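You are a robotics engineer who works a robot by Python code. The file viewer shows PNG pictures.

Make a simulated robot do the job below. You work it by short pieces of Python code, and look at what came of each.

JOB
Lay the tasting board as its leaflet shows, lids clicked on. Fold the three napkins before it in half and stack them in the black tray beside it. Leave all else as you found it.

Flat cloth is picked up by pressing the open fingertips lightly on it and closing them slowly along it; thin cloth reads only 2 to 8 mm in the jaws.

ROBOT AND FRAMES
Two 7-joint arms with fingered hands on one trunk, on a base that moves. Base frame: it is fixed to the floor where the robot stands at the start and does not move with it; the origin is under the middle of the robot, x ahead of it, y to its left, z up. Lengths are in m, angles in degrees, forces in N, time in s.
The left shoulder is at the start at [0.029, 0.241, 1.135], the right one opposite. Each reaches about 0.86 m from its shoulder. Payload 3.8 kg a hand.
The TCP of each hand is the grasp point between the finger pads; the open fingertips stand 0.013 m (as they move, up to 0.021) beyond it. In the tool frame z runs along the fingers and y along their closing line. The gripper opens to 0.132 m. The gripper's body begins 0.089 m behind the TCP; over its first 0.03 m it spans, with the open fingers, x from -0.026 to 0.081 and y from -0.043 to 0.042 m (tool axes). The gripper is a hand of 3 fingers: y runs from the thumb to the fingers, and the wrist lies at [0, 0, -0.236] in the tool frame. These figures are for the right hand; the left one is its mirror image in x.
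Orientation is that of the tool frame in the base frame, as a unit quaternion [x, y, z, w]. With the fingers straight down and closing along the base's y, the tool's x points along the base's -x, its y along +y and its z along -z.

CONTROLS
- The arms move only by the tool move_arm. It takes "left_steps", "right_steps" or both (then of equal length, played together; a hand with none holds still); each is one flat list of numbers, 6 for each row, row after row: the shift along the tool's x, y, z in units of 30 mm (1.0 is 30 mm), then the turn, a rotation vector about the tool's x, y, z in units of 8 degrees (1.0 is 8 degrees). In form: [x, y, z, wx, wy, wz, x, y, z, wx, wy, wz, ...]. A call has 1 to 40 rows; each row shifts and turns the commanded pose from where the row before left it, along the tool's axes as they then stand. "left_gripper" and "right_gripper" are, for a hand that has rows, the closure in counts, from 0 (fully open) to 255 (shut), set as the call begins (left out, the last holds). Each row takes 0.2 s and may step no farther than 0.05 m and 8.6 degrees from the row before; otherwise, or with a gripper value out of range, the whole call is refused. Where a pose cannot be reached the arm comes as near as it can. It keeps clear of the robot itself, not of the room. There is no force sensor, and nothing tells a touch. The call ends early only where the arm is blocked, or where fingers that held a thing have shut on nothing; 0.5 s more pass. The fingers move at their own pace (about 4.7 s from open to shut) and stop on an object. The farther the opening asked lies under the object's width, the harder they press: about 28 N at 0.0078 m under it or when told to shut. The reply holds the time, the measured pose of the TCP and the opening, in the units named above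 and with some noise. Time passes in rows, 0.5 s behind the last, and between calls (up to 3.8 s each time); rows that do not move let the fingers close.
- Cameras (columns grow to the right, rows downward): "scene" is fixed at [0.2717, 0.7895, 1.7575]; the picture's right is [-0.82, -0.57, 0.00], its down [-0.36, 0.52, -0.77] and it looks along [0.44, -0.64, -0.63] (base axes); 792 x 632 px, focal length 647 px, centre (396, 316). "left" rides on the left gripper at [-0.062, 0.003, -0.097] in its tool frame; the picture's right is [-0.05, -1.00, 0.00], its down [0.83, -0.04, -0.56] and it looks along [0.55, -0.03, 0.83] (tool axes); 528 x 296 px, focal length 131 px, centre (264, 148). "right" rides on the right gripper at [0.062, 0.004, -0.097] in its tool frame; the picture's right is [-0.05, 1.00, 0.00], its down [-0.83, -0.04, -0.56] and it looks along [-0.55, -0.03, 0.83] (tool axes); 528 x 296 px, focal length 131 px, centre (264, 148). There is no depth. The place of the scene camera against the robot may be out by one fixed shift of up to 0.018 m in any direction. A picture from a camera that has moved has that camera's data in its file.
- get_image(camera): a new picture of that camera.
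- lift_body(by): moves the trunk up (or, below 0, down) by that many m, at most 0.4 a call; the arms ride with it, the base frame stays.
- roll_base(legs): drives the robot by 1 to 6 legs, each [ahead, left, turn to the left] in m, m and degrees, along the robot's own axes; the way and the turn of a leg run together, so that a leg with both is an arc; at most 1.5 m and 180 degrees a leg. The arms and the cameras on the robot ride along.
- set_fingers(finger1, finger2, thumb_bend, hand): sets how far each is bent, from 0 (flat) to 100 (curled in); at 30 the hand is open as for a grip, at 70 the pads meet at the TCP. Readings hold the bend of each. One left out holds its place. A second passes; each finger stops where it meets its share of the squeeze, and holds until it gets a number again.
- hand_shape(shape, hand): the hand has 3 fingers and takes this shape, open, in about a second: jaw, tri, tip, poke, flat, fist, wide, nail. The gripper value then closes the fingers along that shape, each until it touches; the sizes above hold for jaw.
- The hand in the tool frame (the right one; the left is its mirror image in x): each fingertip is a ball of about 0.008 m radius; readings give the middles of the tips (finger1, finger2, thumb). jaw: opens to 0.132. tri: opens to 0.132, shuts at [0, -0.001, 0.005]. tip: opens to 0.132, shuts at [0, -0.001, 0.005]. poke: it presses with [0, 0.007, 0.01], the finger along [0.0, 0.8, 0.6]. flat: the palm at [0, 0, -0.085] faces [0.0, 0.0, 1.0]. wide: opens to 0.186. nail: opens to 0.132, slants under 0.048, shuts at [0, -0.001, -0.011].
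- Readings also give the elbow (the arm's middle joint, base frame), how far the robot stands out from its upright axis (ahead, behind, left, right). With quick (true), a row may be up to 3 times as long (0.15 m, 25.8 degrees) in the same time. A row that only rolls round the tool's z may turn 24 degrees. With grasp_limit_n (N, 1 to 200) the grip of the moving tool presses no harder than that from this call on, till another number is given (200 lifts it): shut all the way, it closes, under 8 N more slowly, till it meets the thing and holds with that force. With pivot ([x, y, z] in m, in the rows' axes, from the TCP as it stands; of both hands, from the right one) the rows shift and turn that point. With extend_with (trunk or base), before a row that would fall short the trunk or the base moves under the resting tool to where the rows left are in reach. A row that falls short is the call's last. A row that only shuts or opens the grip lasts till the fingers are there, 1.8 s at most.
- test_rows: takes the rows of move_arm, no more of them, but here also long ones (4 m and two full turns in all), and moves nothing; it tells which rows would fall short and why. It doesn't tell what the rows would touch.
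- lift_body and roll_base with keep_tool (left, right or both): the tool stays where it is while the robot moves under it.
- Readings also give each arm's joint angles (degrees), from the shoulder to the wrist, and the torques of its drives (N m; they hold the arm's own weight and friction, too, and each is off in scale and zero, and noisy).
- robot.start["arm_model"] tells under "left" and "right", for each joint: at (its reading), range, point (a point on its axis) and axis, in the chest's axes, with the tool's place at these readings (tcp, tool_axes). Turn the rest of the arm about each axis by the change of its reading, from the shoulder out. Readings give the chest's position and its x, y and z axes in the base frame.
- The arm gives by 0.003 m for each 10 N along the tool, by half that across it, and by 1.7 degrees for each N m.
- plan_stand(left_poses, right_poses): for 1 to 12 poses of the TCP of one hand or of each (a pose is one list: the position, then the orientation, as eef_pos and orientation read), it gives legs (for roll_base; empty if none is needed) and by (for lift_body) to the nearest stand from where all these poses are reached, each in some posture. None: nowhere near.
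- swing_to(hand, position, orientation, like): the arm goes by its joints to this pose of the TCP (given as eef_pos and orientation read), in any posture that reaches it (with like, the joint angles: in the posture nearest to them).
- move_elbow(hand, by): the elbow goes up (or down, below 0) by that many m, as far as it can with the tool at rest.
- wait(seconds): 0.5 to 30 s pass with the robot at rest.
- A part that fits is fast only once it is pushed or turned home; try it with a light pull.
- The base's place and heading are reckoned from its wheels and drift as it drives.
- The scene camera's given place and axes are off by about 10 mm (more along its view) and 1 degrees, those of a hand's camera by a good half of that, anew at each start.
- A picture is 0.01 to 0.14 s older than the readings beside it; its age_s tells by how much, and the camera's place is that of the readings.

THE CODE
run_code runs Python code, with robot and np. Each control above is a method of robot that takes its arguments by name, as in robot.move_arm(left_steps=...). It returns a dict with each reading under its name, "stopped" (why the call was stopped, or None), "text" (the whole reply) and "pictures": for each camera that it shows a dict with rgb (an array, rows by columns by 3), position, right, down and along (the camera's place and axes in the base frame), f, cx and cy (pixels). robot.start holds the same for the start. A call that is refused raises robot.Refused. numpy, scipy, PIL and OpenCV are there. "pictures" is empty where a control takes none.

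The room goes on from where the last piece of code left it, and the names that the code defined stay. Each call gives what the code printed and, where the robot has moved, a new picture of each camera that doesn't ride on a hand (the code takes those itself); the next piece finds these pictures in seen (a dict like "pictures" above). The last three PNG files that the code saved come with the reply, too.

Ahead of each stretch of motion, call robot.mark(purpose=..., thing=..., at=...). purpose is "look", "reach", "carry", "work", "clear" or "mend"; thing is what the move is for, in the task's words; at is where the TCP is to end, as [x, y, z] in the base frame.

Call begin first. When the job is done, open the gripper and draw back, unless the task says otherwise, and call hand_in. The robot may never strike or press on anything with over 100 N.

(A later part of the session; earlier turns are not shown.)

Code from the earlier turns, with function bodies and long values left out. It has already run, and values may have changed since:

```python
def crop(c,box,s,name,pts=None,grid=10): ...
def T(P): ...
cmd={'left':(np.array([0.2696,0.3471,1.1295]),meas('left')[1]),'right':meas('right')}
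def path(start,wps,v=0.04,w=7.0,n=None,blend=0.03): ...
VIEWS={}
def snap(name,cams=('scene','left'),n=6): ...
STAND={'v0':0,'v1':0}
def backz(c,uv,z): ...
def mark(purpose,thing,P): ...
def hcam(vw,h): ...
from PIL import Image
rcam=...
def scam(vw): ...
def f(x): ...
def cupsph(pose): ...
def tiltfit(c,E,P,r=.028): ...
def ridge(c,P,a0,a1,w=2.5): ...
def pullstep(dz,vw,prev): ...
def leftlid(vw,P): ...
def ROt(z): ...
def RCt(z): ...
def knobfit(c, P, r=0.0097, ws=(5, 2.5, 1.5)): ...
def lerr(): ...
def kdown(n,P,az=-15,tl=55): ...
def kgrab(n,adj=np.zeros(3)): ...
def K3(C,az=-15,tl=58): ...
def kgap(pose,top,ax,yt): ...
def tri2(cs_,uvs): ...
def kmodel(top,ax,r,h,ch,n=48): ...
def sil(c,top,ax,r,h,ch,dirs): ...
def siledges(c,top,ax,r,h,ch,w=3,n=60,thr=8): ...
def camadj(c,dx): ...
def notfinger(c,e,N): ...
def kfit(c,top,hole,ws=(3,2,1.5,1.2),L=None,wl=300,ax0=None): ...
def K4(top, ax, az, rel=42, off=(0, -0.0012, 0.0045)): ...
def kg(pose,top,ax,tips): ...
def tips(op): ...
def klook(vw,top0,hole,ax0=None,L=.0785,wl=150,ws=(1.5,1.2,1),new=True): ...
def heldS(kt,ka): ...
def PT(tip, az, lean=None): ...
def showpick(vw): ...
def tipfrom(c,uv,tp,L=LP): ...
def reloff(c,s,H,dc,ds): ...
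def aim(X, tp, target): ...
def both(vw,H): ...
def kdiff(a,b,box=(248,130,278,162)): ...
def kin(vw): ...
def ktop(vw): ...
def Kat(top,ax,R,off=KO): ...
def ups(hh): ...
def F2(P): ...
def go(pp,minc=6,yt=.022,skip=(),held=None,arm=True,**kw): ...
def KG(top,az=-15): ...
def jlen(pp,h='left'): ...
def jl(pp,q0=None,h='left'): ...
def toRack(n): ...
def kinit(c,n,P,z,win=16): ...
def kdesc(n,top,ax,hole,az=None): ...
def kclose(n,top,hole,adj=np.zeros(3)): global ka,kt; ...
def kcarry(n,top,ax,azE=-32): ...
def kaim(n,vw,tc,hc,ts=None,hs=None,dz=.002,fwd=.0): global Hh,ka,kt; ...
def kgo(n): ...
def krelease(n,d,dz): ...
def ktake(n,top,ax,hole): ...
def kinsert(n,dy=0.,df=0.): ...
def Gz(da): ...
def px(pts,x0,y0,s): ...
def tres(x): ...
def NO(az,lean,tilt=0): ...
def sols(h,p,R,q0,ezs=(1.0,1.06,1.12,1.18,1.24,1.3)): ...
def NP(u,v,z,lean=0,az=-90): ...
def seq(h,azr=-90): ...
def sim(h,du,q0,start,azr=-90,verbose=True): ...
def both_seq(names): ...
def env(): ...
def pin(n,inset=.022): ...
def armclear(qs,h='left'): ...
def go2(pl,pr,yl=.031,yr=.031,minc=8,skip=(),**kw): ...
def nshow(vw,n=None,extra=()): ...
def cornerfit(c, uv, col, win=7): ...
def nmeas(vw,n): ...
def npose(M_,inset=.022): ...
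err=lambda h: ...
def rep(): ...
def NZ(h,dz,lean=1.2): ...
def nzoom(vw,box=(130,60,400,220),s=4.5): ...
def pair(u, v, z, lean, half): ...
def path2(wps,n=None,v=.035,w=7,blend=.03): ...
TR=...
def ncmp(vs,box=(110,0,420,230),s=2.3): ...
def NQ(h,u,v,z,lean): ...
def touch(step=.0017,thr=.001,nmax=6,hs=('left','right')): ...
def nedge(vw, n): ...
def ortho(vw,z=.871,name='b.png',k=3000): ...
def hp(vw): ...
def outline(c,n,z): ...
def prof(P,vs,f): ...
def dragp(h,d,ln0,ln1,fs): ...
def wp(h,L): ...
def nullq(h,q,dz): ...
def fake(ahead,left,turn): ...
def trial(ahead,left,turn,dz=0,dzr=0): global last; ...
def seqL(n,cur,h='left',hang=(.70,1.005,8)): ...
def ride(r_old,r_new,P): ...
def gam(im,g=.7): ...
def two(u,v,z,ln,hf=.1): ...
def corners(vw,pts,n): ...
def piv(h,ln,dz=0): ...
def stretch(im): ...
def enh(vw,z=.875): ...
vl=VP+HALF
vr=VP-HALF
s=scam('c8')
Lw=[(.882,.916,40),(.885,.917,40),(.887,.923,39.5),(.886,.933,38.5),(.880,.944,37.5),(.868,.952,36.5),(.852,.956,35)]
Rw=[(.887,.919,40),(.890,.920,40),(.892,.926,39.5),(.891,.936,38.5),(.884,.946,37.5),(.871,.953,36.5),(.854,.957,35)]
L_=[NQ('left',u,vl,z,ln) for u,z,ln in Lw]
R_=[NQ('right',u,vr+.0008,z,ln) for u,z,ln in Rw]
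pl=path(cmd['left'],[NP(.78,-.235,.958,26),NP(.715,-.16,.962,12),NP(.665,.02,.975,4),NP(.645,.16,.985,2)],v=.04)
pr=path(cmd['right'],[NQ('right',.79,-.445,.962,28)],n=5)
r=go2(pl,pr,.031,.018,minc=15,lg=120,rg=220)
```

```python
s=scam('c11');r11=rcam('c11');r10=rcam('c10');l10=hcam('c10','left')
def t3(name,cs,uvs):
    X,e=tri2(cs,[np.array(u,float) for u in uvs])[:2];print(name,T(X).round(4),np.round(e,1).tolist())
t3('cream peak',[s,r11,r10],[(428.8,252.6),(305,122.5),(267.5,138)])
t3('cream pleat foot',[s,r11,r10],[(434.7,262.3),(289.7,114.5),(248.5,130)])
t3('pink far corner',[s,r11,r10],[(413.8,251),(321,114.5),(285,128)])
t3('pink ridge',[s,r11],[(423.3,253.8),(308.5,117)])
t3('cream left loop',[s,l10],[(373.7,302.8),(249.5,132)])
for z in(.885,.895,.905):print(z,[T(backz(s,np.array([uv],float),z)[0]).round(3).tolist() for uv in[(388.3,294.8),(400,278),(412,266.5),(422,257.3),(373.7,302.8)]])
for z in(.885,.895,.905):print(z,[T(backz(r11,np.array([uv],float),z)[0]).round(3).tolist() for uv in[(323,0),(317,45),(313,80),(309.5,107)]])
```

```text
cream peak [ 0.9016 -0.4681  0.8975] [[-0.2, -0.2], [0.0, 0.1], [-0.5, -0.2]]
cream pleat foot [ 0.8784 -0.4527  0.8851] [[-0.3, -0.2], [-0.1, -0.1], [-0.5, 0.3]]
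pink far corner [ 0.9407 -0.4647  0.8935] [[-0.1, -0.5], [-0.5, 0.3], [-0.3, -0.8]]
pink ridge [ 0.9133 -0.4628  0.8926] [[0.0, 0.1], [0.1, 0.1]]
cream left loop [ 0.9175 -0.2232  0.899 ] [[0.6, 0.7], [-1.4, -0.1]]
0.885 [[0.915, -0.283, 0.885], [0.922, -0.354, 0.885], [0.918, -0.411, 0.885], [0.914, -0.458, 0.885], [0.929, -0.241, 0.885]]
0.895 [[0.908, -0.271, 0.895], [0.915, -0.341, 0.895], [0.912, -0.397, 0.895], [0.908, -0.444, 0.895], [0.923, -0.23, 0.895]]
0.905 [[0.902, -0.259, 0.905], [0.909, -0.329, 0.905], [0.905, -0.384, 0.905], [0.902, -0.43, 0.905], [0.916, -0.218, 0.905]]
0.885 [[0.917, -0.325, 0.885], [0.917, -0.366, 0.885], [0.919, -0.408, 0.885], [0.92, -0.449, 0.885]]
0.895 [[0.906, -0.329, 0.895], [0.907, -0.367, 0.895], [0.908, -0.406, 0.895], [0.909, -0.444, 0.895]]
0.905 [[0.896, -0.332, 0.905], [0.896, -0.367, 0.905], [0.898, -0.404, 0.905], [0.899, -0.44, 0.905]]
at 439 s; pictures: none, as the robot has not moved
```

```python
pr=path(cmd['right'],[NP(.73,-.46,.975,16),NP(.675,-.47,.99,6)],n=7)
pl=path(cmd['left'],[NP(.63,.25,.99,2)],n=7)
mark('clear','cream napkin',pr[-1][0])
r=go2(pl,pr,.06,.045,minc=15,lg=0,rg=0,dry=True)
r=go2(pl,pr,.06,.04,minc=12,lg=0,rg=0);print(r['stopped'])
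snap('f1',('scene','left','right'),n=16);STAND['f1']=1
crop(VIEWS['f1']['scene'],(260,230,490,460),5,'b.png',grid=40);crop(VIEWS['f1']['scene'],(190,10,450,310),4.5,'a.png',grid=40);
Image.fromarray(np.vstack([crop(VIEWS['f1'][h],(0,0,528,296),2.2,'c.png',grid=40) for h in('left','right')])).save('c.png')
```

```text
pred q [ 102.  103.  -69.  133.  -72.   86. -130.] elbow [0.41  0.461 1.228]
  clear 7 rows [(77, 'shelf', 1), (117, 'rack', 1), (123, 'board', 1)]
  pred q [ 74. 123. -51. 128. 111. -75.  34.] elbow [ 0.384 -0.608  1.269]
  clear 7 rows [(54, 'trayN', 1), (61, 'trayR', 1), (145, 'wall', 1)]
  hand-hand 451 
  L {'n': 7, 'sum': 46, 'mx': 3, 'lim': 10, 'q': [102, 103, -69, 133, -72, 86, -130], 'ez': (1.219, 1.228), 'el': [0.41, 0.46, 1.23]} 
  R {'n': 7, 'sum': 79, 'mx': 5, 'lim': 16, 'q': [74, 122, -51, 127, 110, -75, 34], 'ez': (1.231, 1.266), 'el': [0.39, -0.61, 1.27]}
  pred q [ 102.  103.  -69.  133.  -72.   86. -130.] elbow [0.41  0.461 1.228]
  clear 7 rows [(77, 'shelf', 1), (117, 'rack', 1), (123, 'board', 1)]
  pred q [ 74. 123. -51. 128. 111. -75.  34.] elbow [ 0.384 -0.608  1.269]
  clear 7 rows [(52, 'trayN', 1), (59, 'trayR', 1), (150, 'trayF', 1)]
  hand-hand 451 
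  L {'n': 7, 'sum': 46, 'mx': 3, 'lim': 10, 'q': [102, 103, -69, 133, -72, 86, -130], 'ez': (1.219, 1.228), 'el': [0.41, 0.46, 1.23]} 
  R {'n': 7, 'sum': 79, 'mx': 5, 'lim': 16, 'q': [74, 122, -51, 127, 110, -75, 34], 'ez': (1.231, 1.266), 'el': [0.39, -0.61, 1.27]}
t 440.9 stopped: None
left uvz [0.6303 0.2507 0.9889] err mm [ 0.3  0.7 -1.1] deg 0.53 open 0.1315 bend [30.0, 30.0, 30.0] 
   q [100.4, 103.4, -67.1, 132.8, -72.7, 85.9, -130.2] elbow [0.407 0.462 1.228]
right uvz [ 0.6762 -0.4676  0.9907] err mm [1.2 2.4 0.7] deg 0.45 open 0.132 bend [30.0, 30.0, 26.0] 
   q [76.5, 121.6, -53.6, 127.2, 109.8, -75.5, 34.2] elbow [ 0.39  -0.611  1.262]
None
at 441 s; pictures: scene, b.png, a.png, c.png
```

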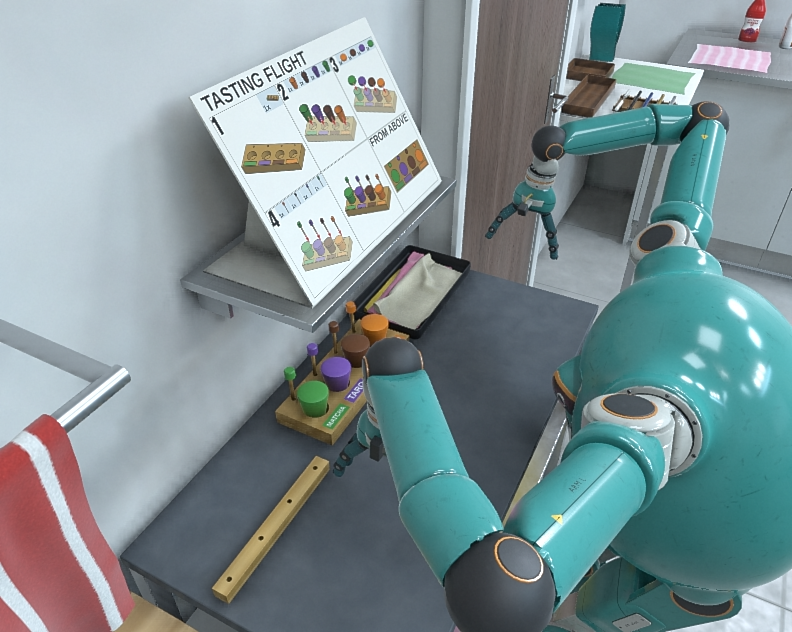

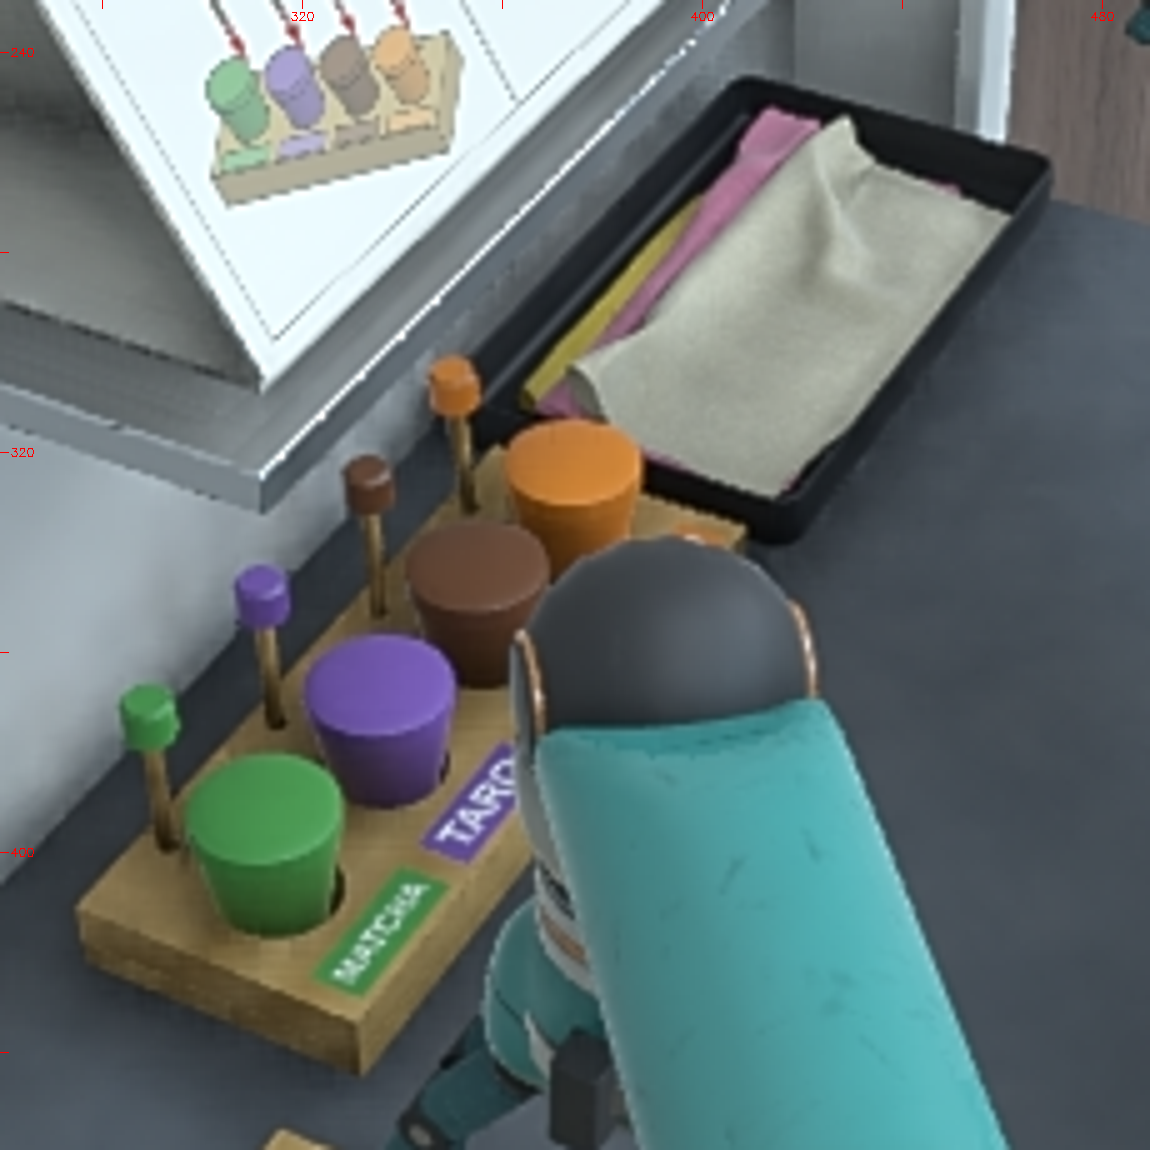

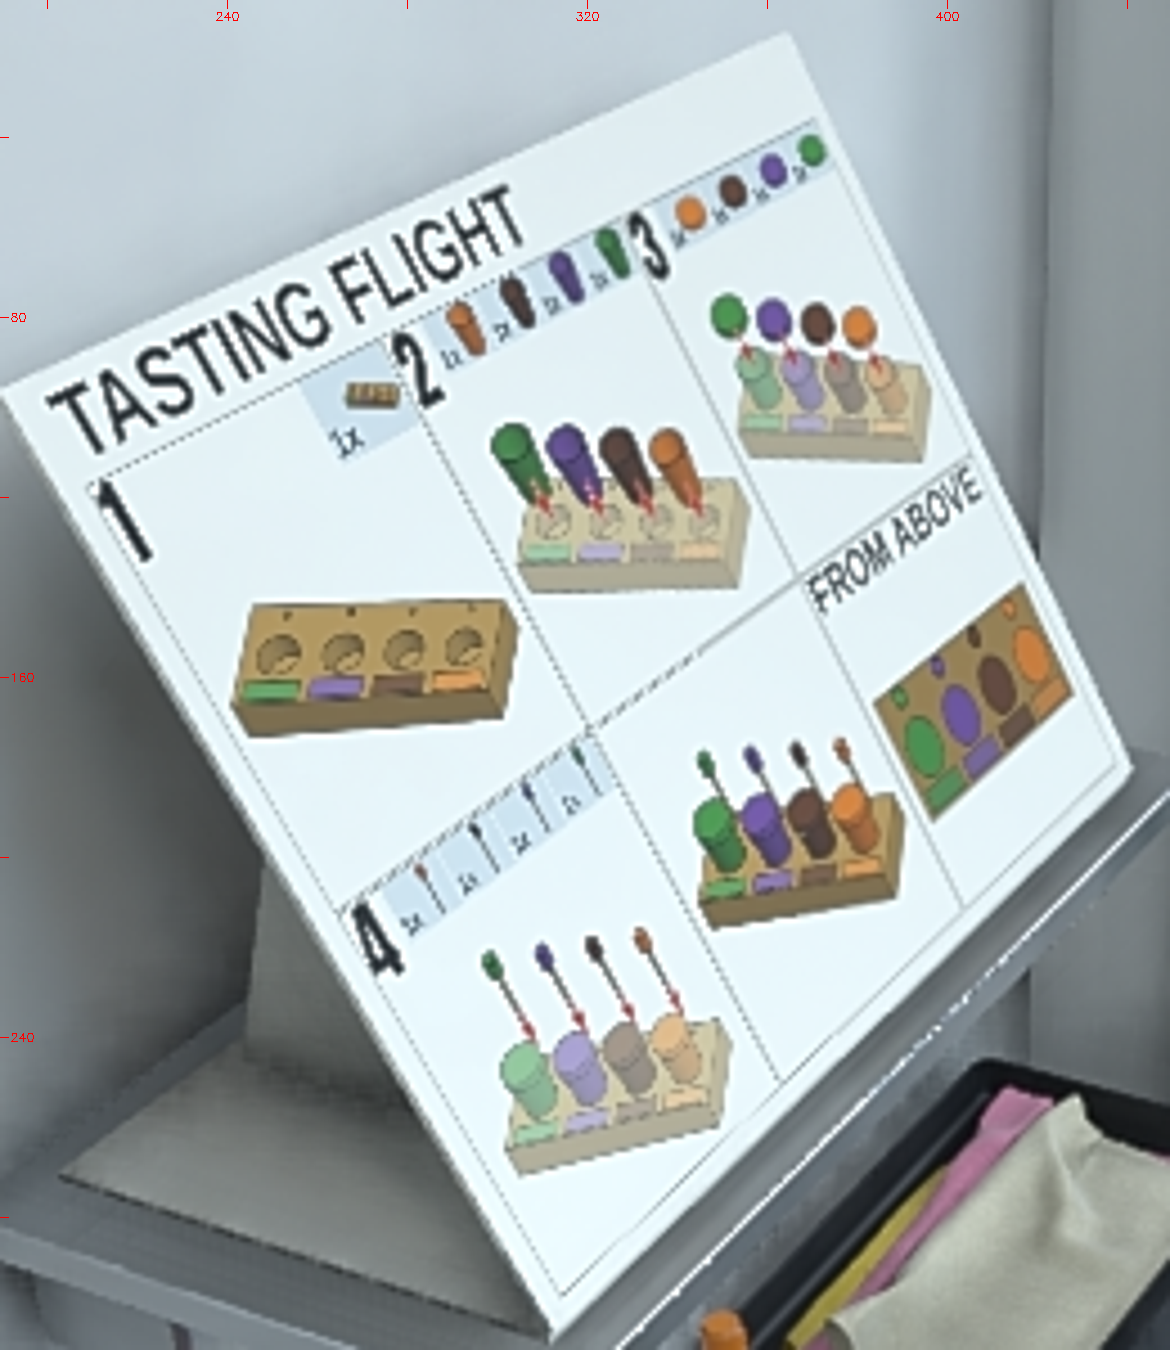

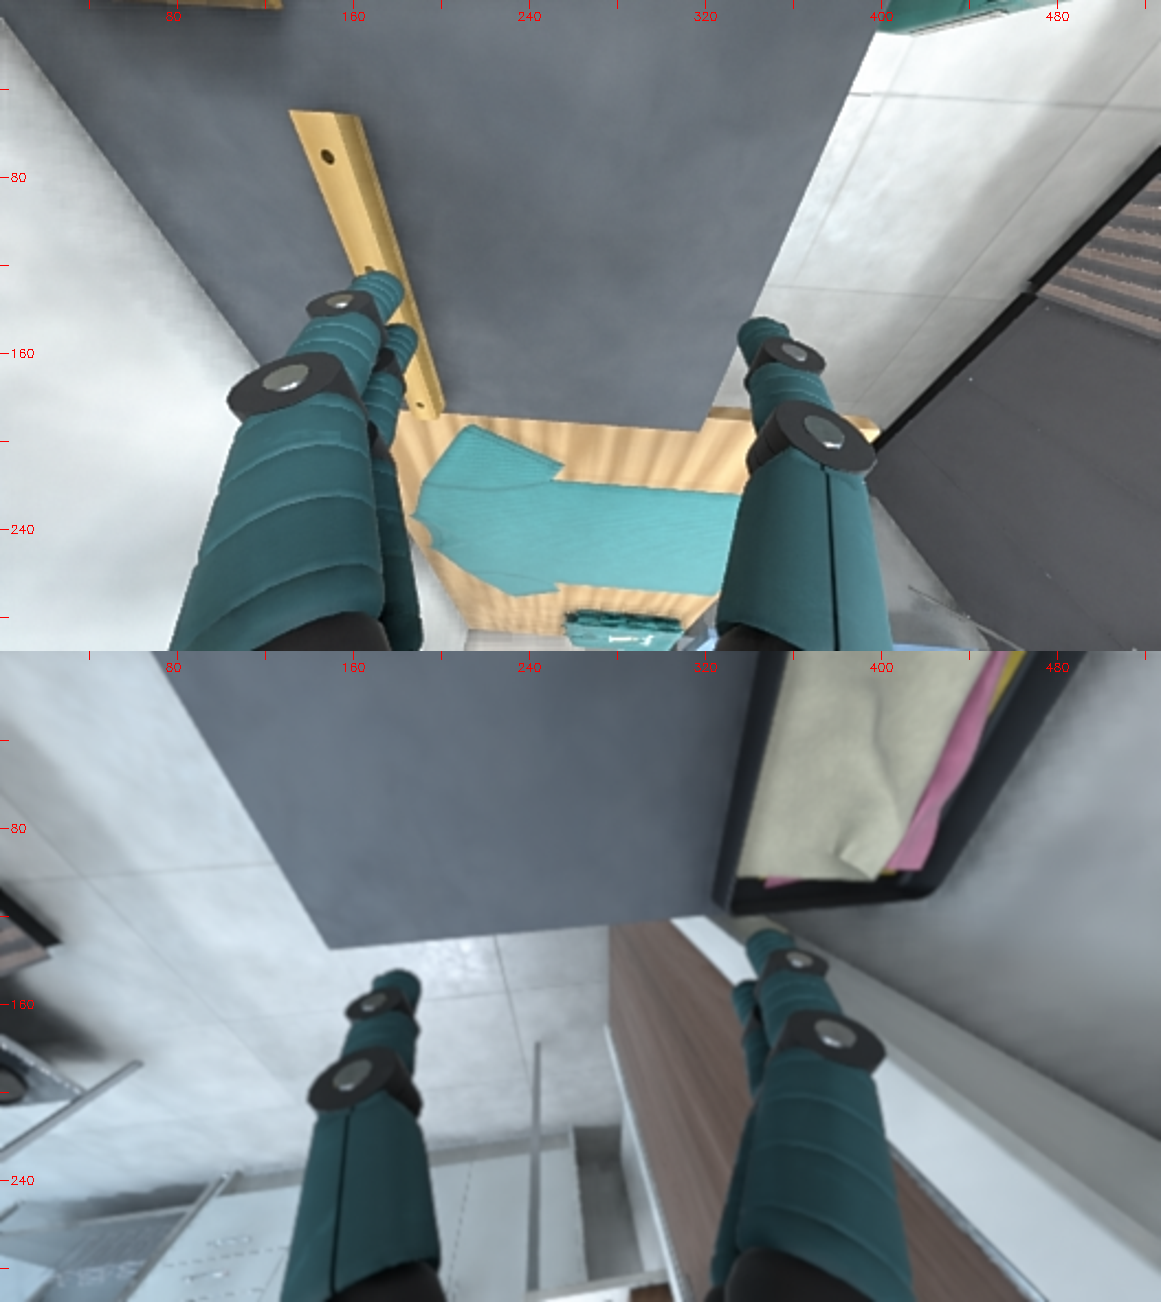

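```python
A=np.array(robot.start['pictures']['scene']['rgb']);B=np.array(VIEWS['f1']['scene']['rgb']).astype(np.uint8)
Image.fromarray(np.hstack([A,B])).save('a.png')
Image.fromarray(((A.astype(float)+B)/2).astype(np.uint8)).resize((1386,1106)).save('b.png')
```

```text
at 441 s; pictures: a.png, b.png
```

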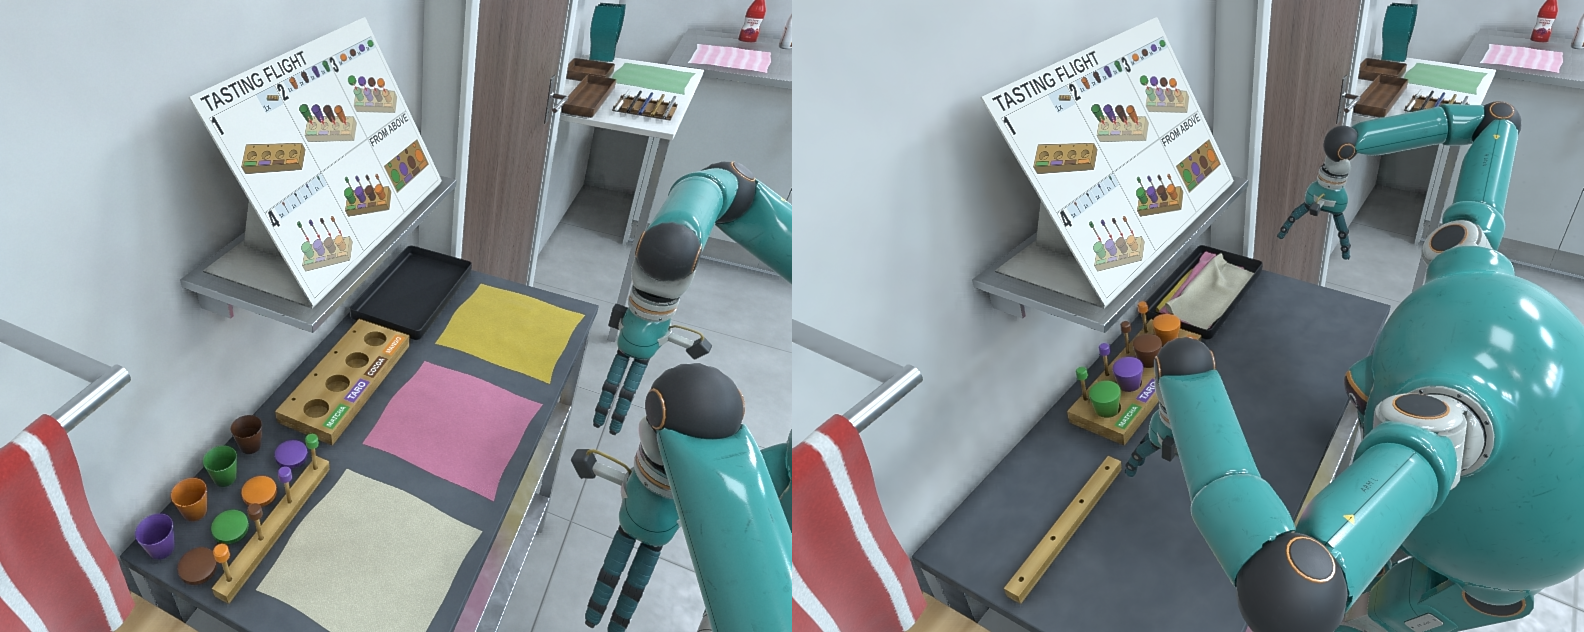

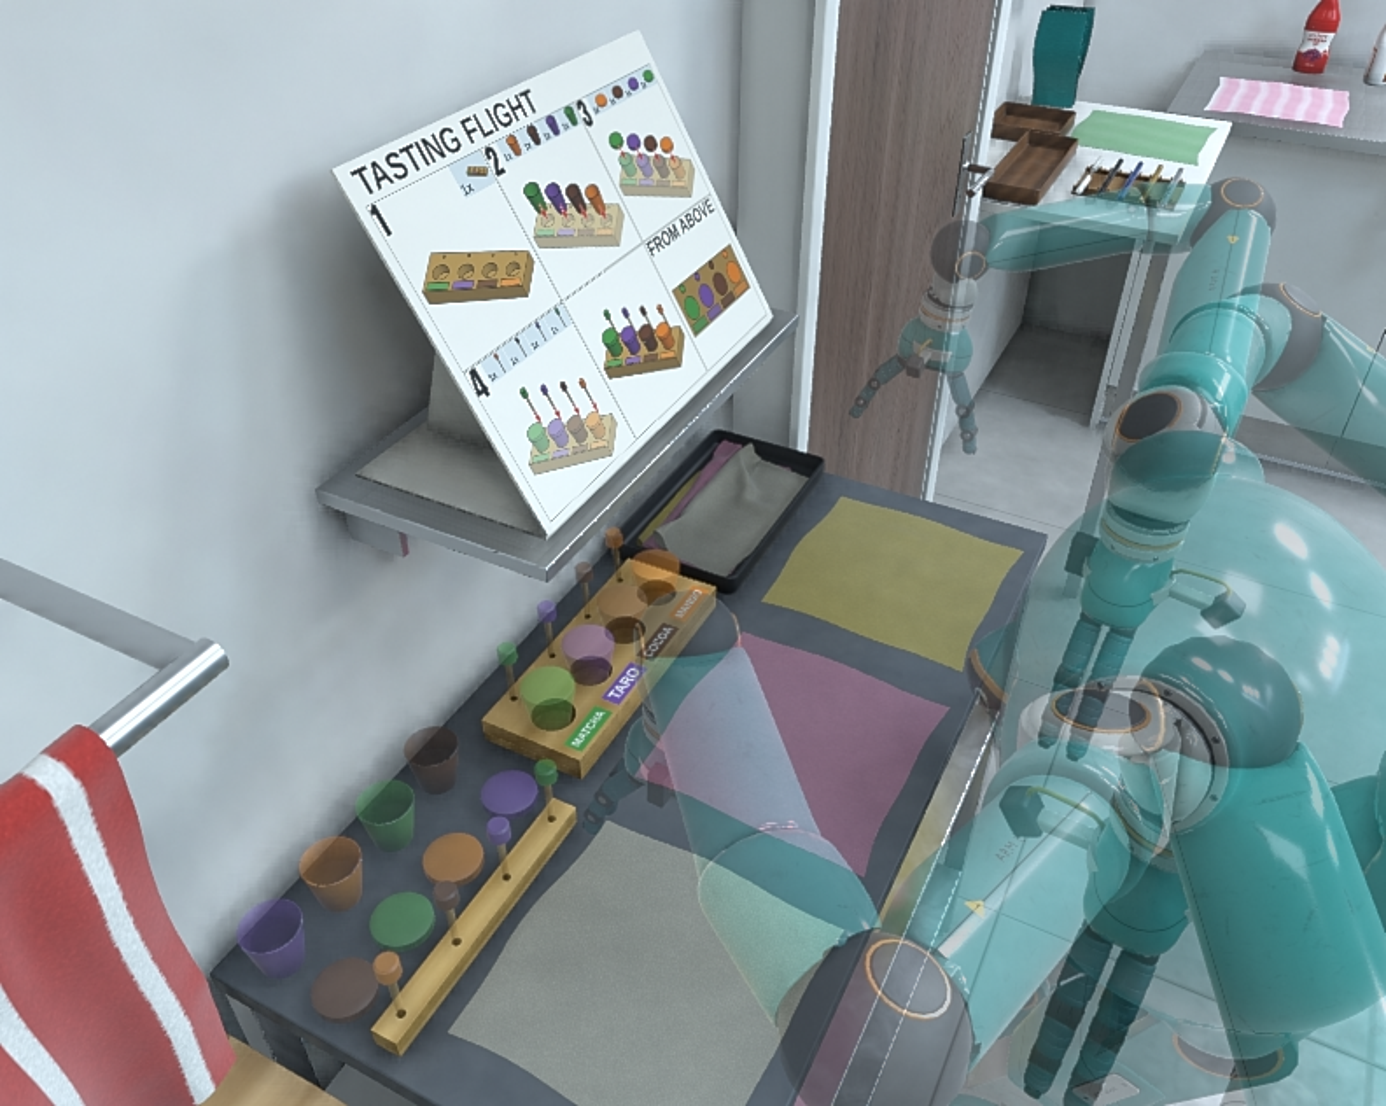

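Request:
hand_in()

```text
Handed in.
```

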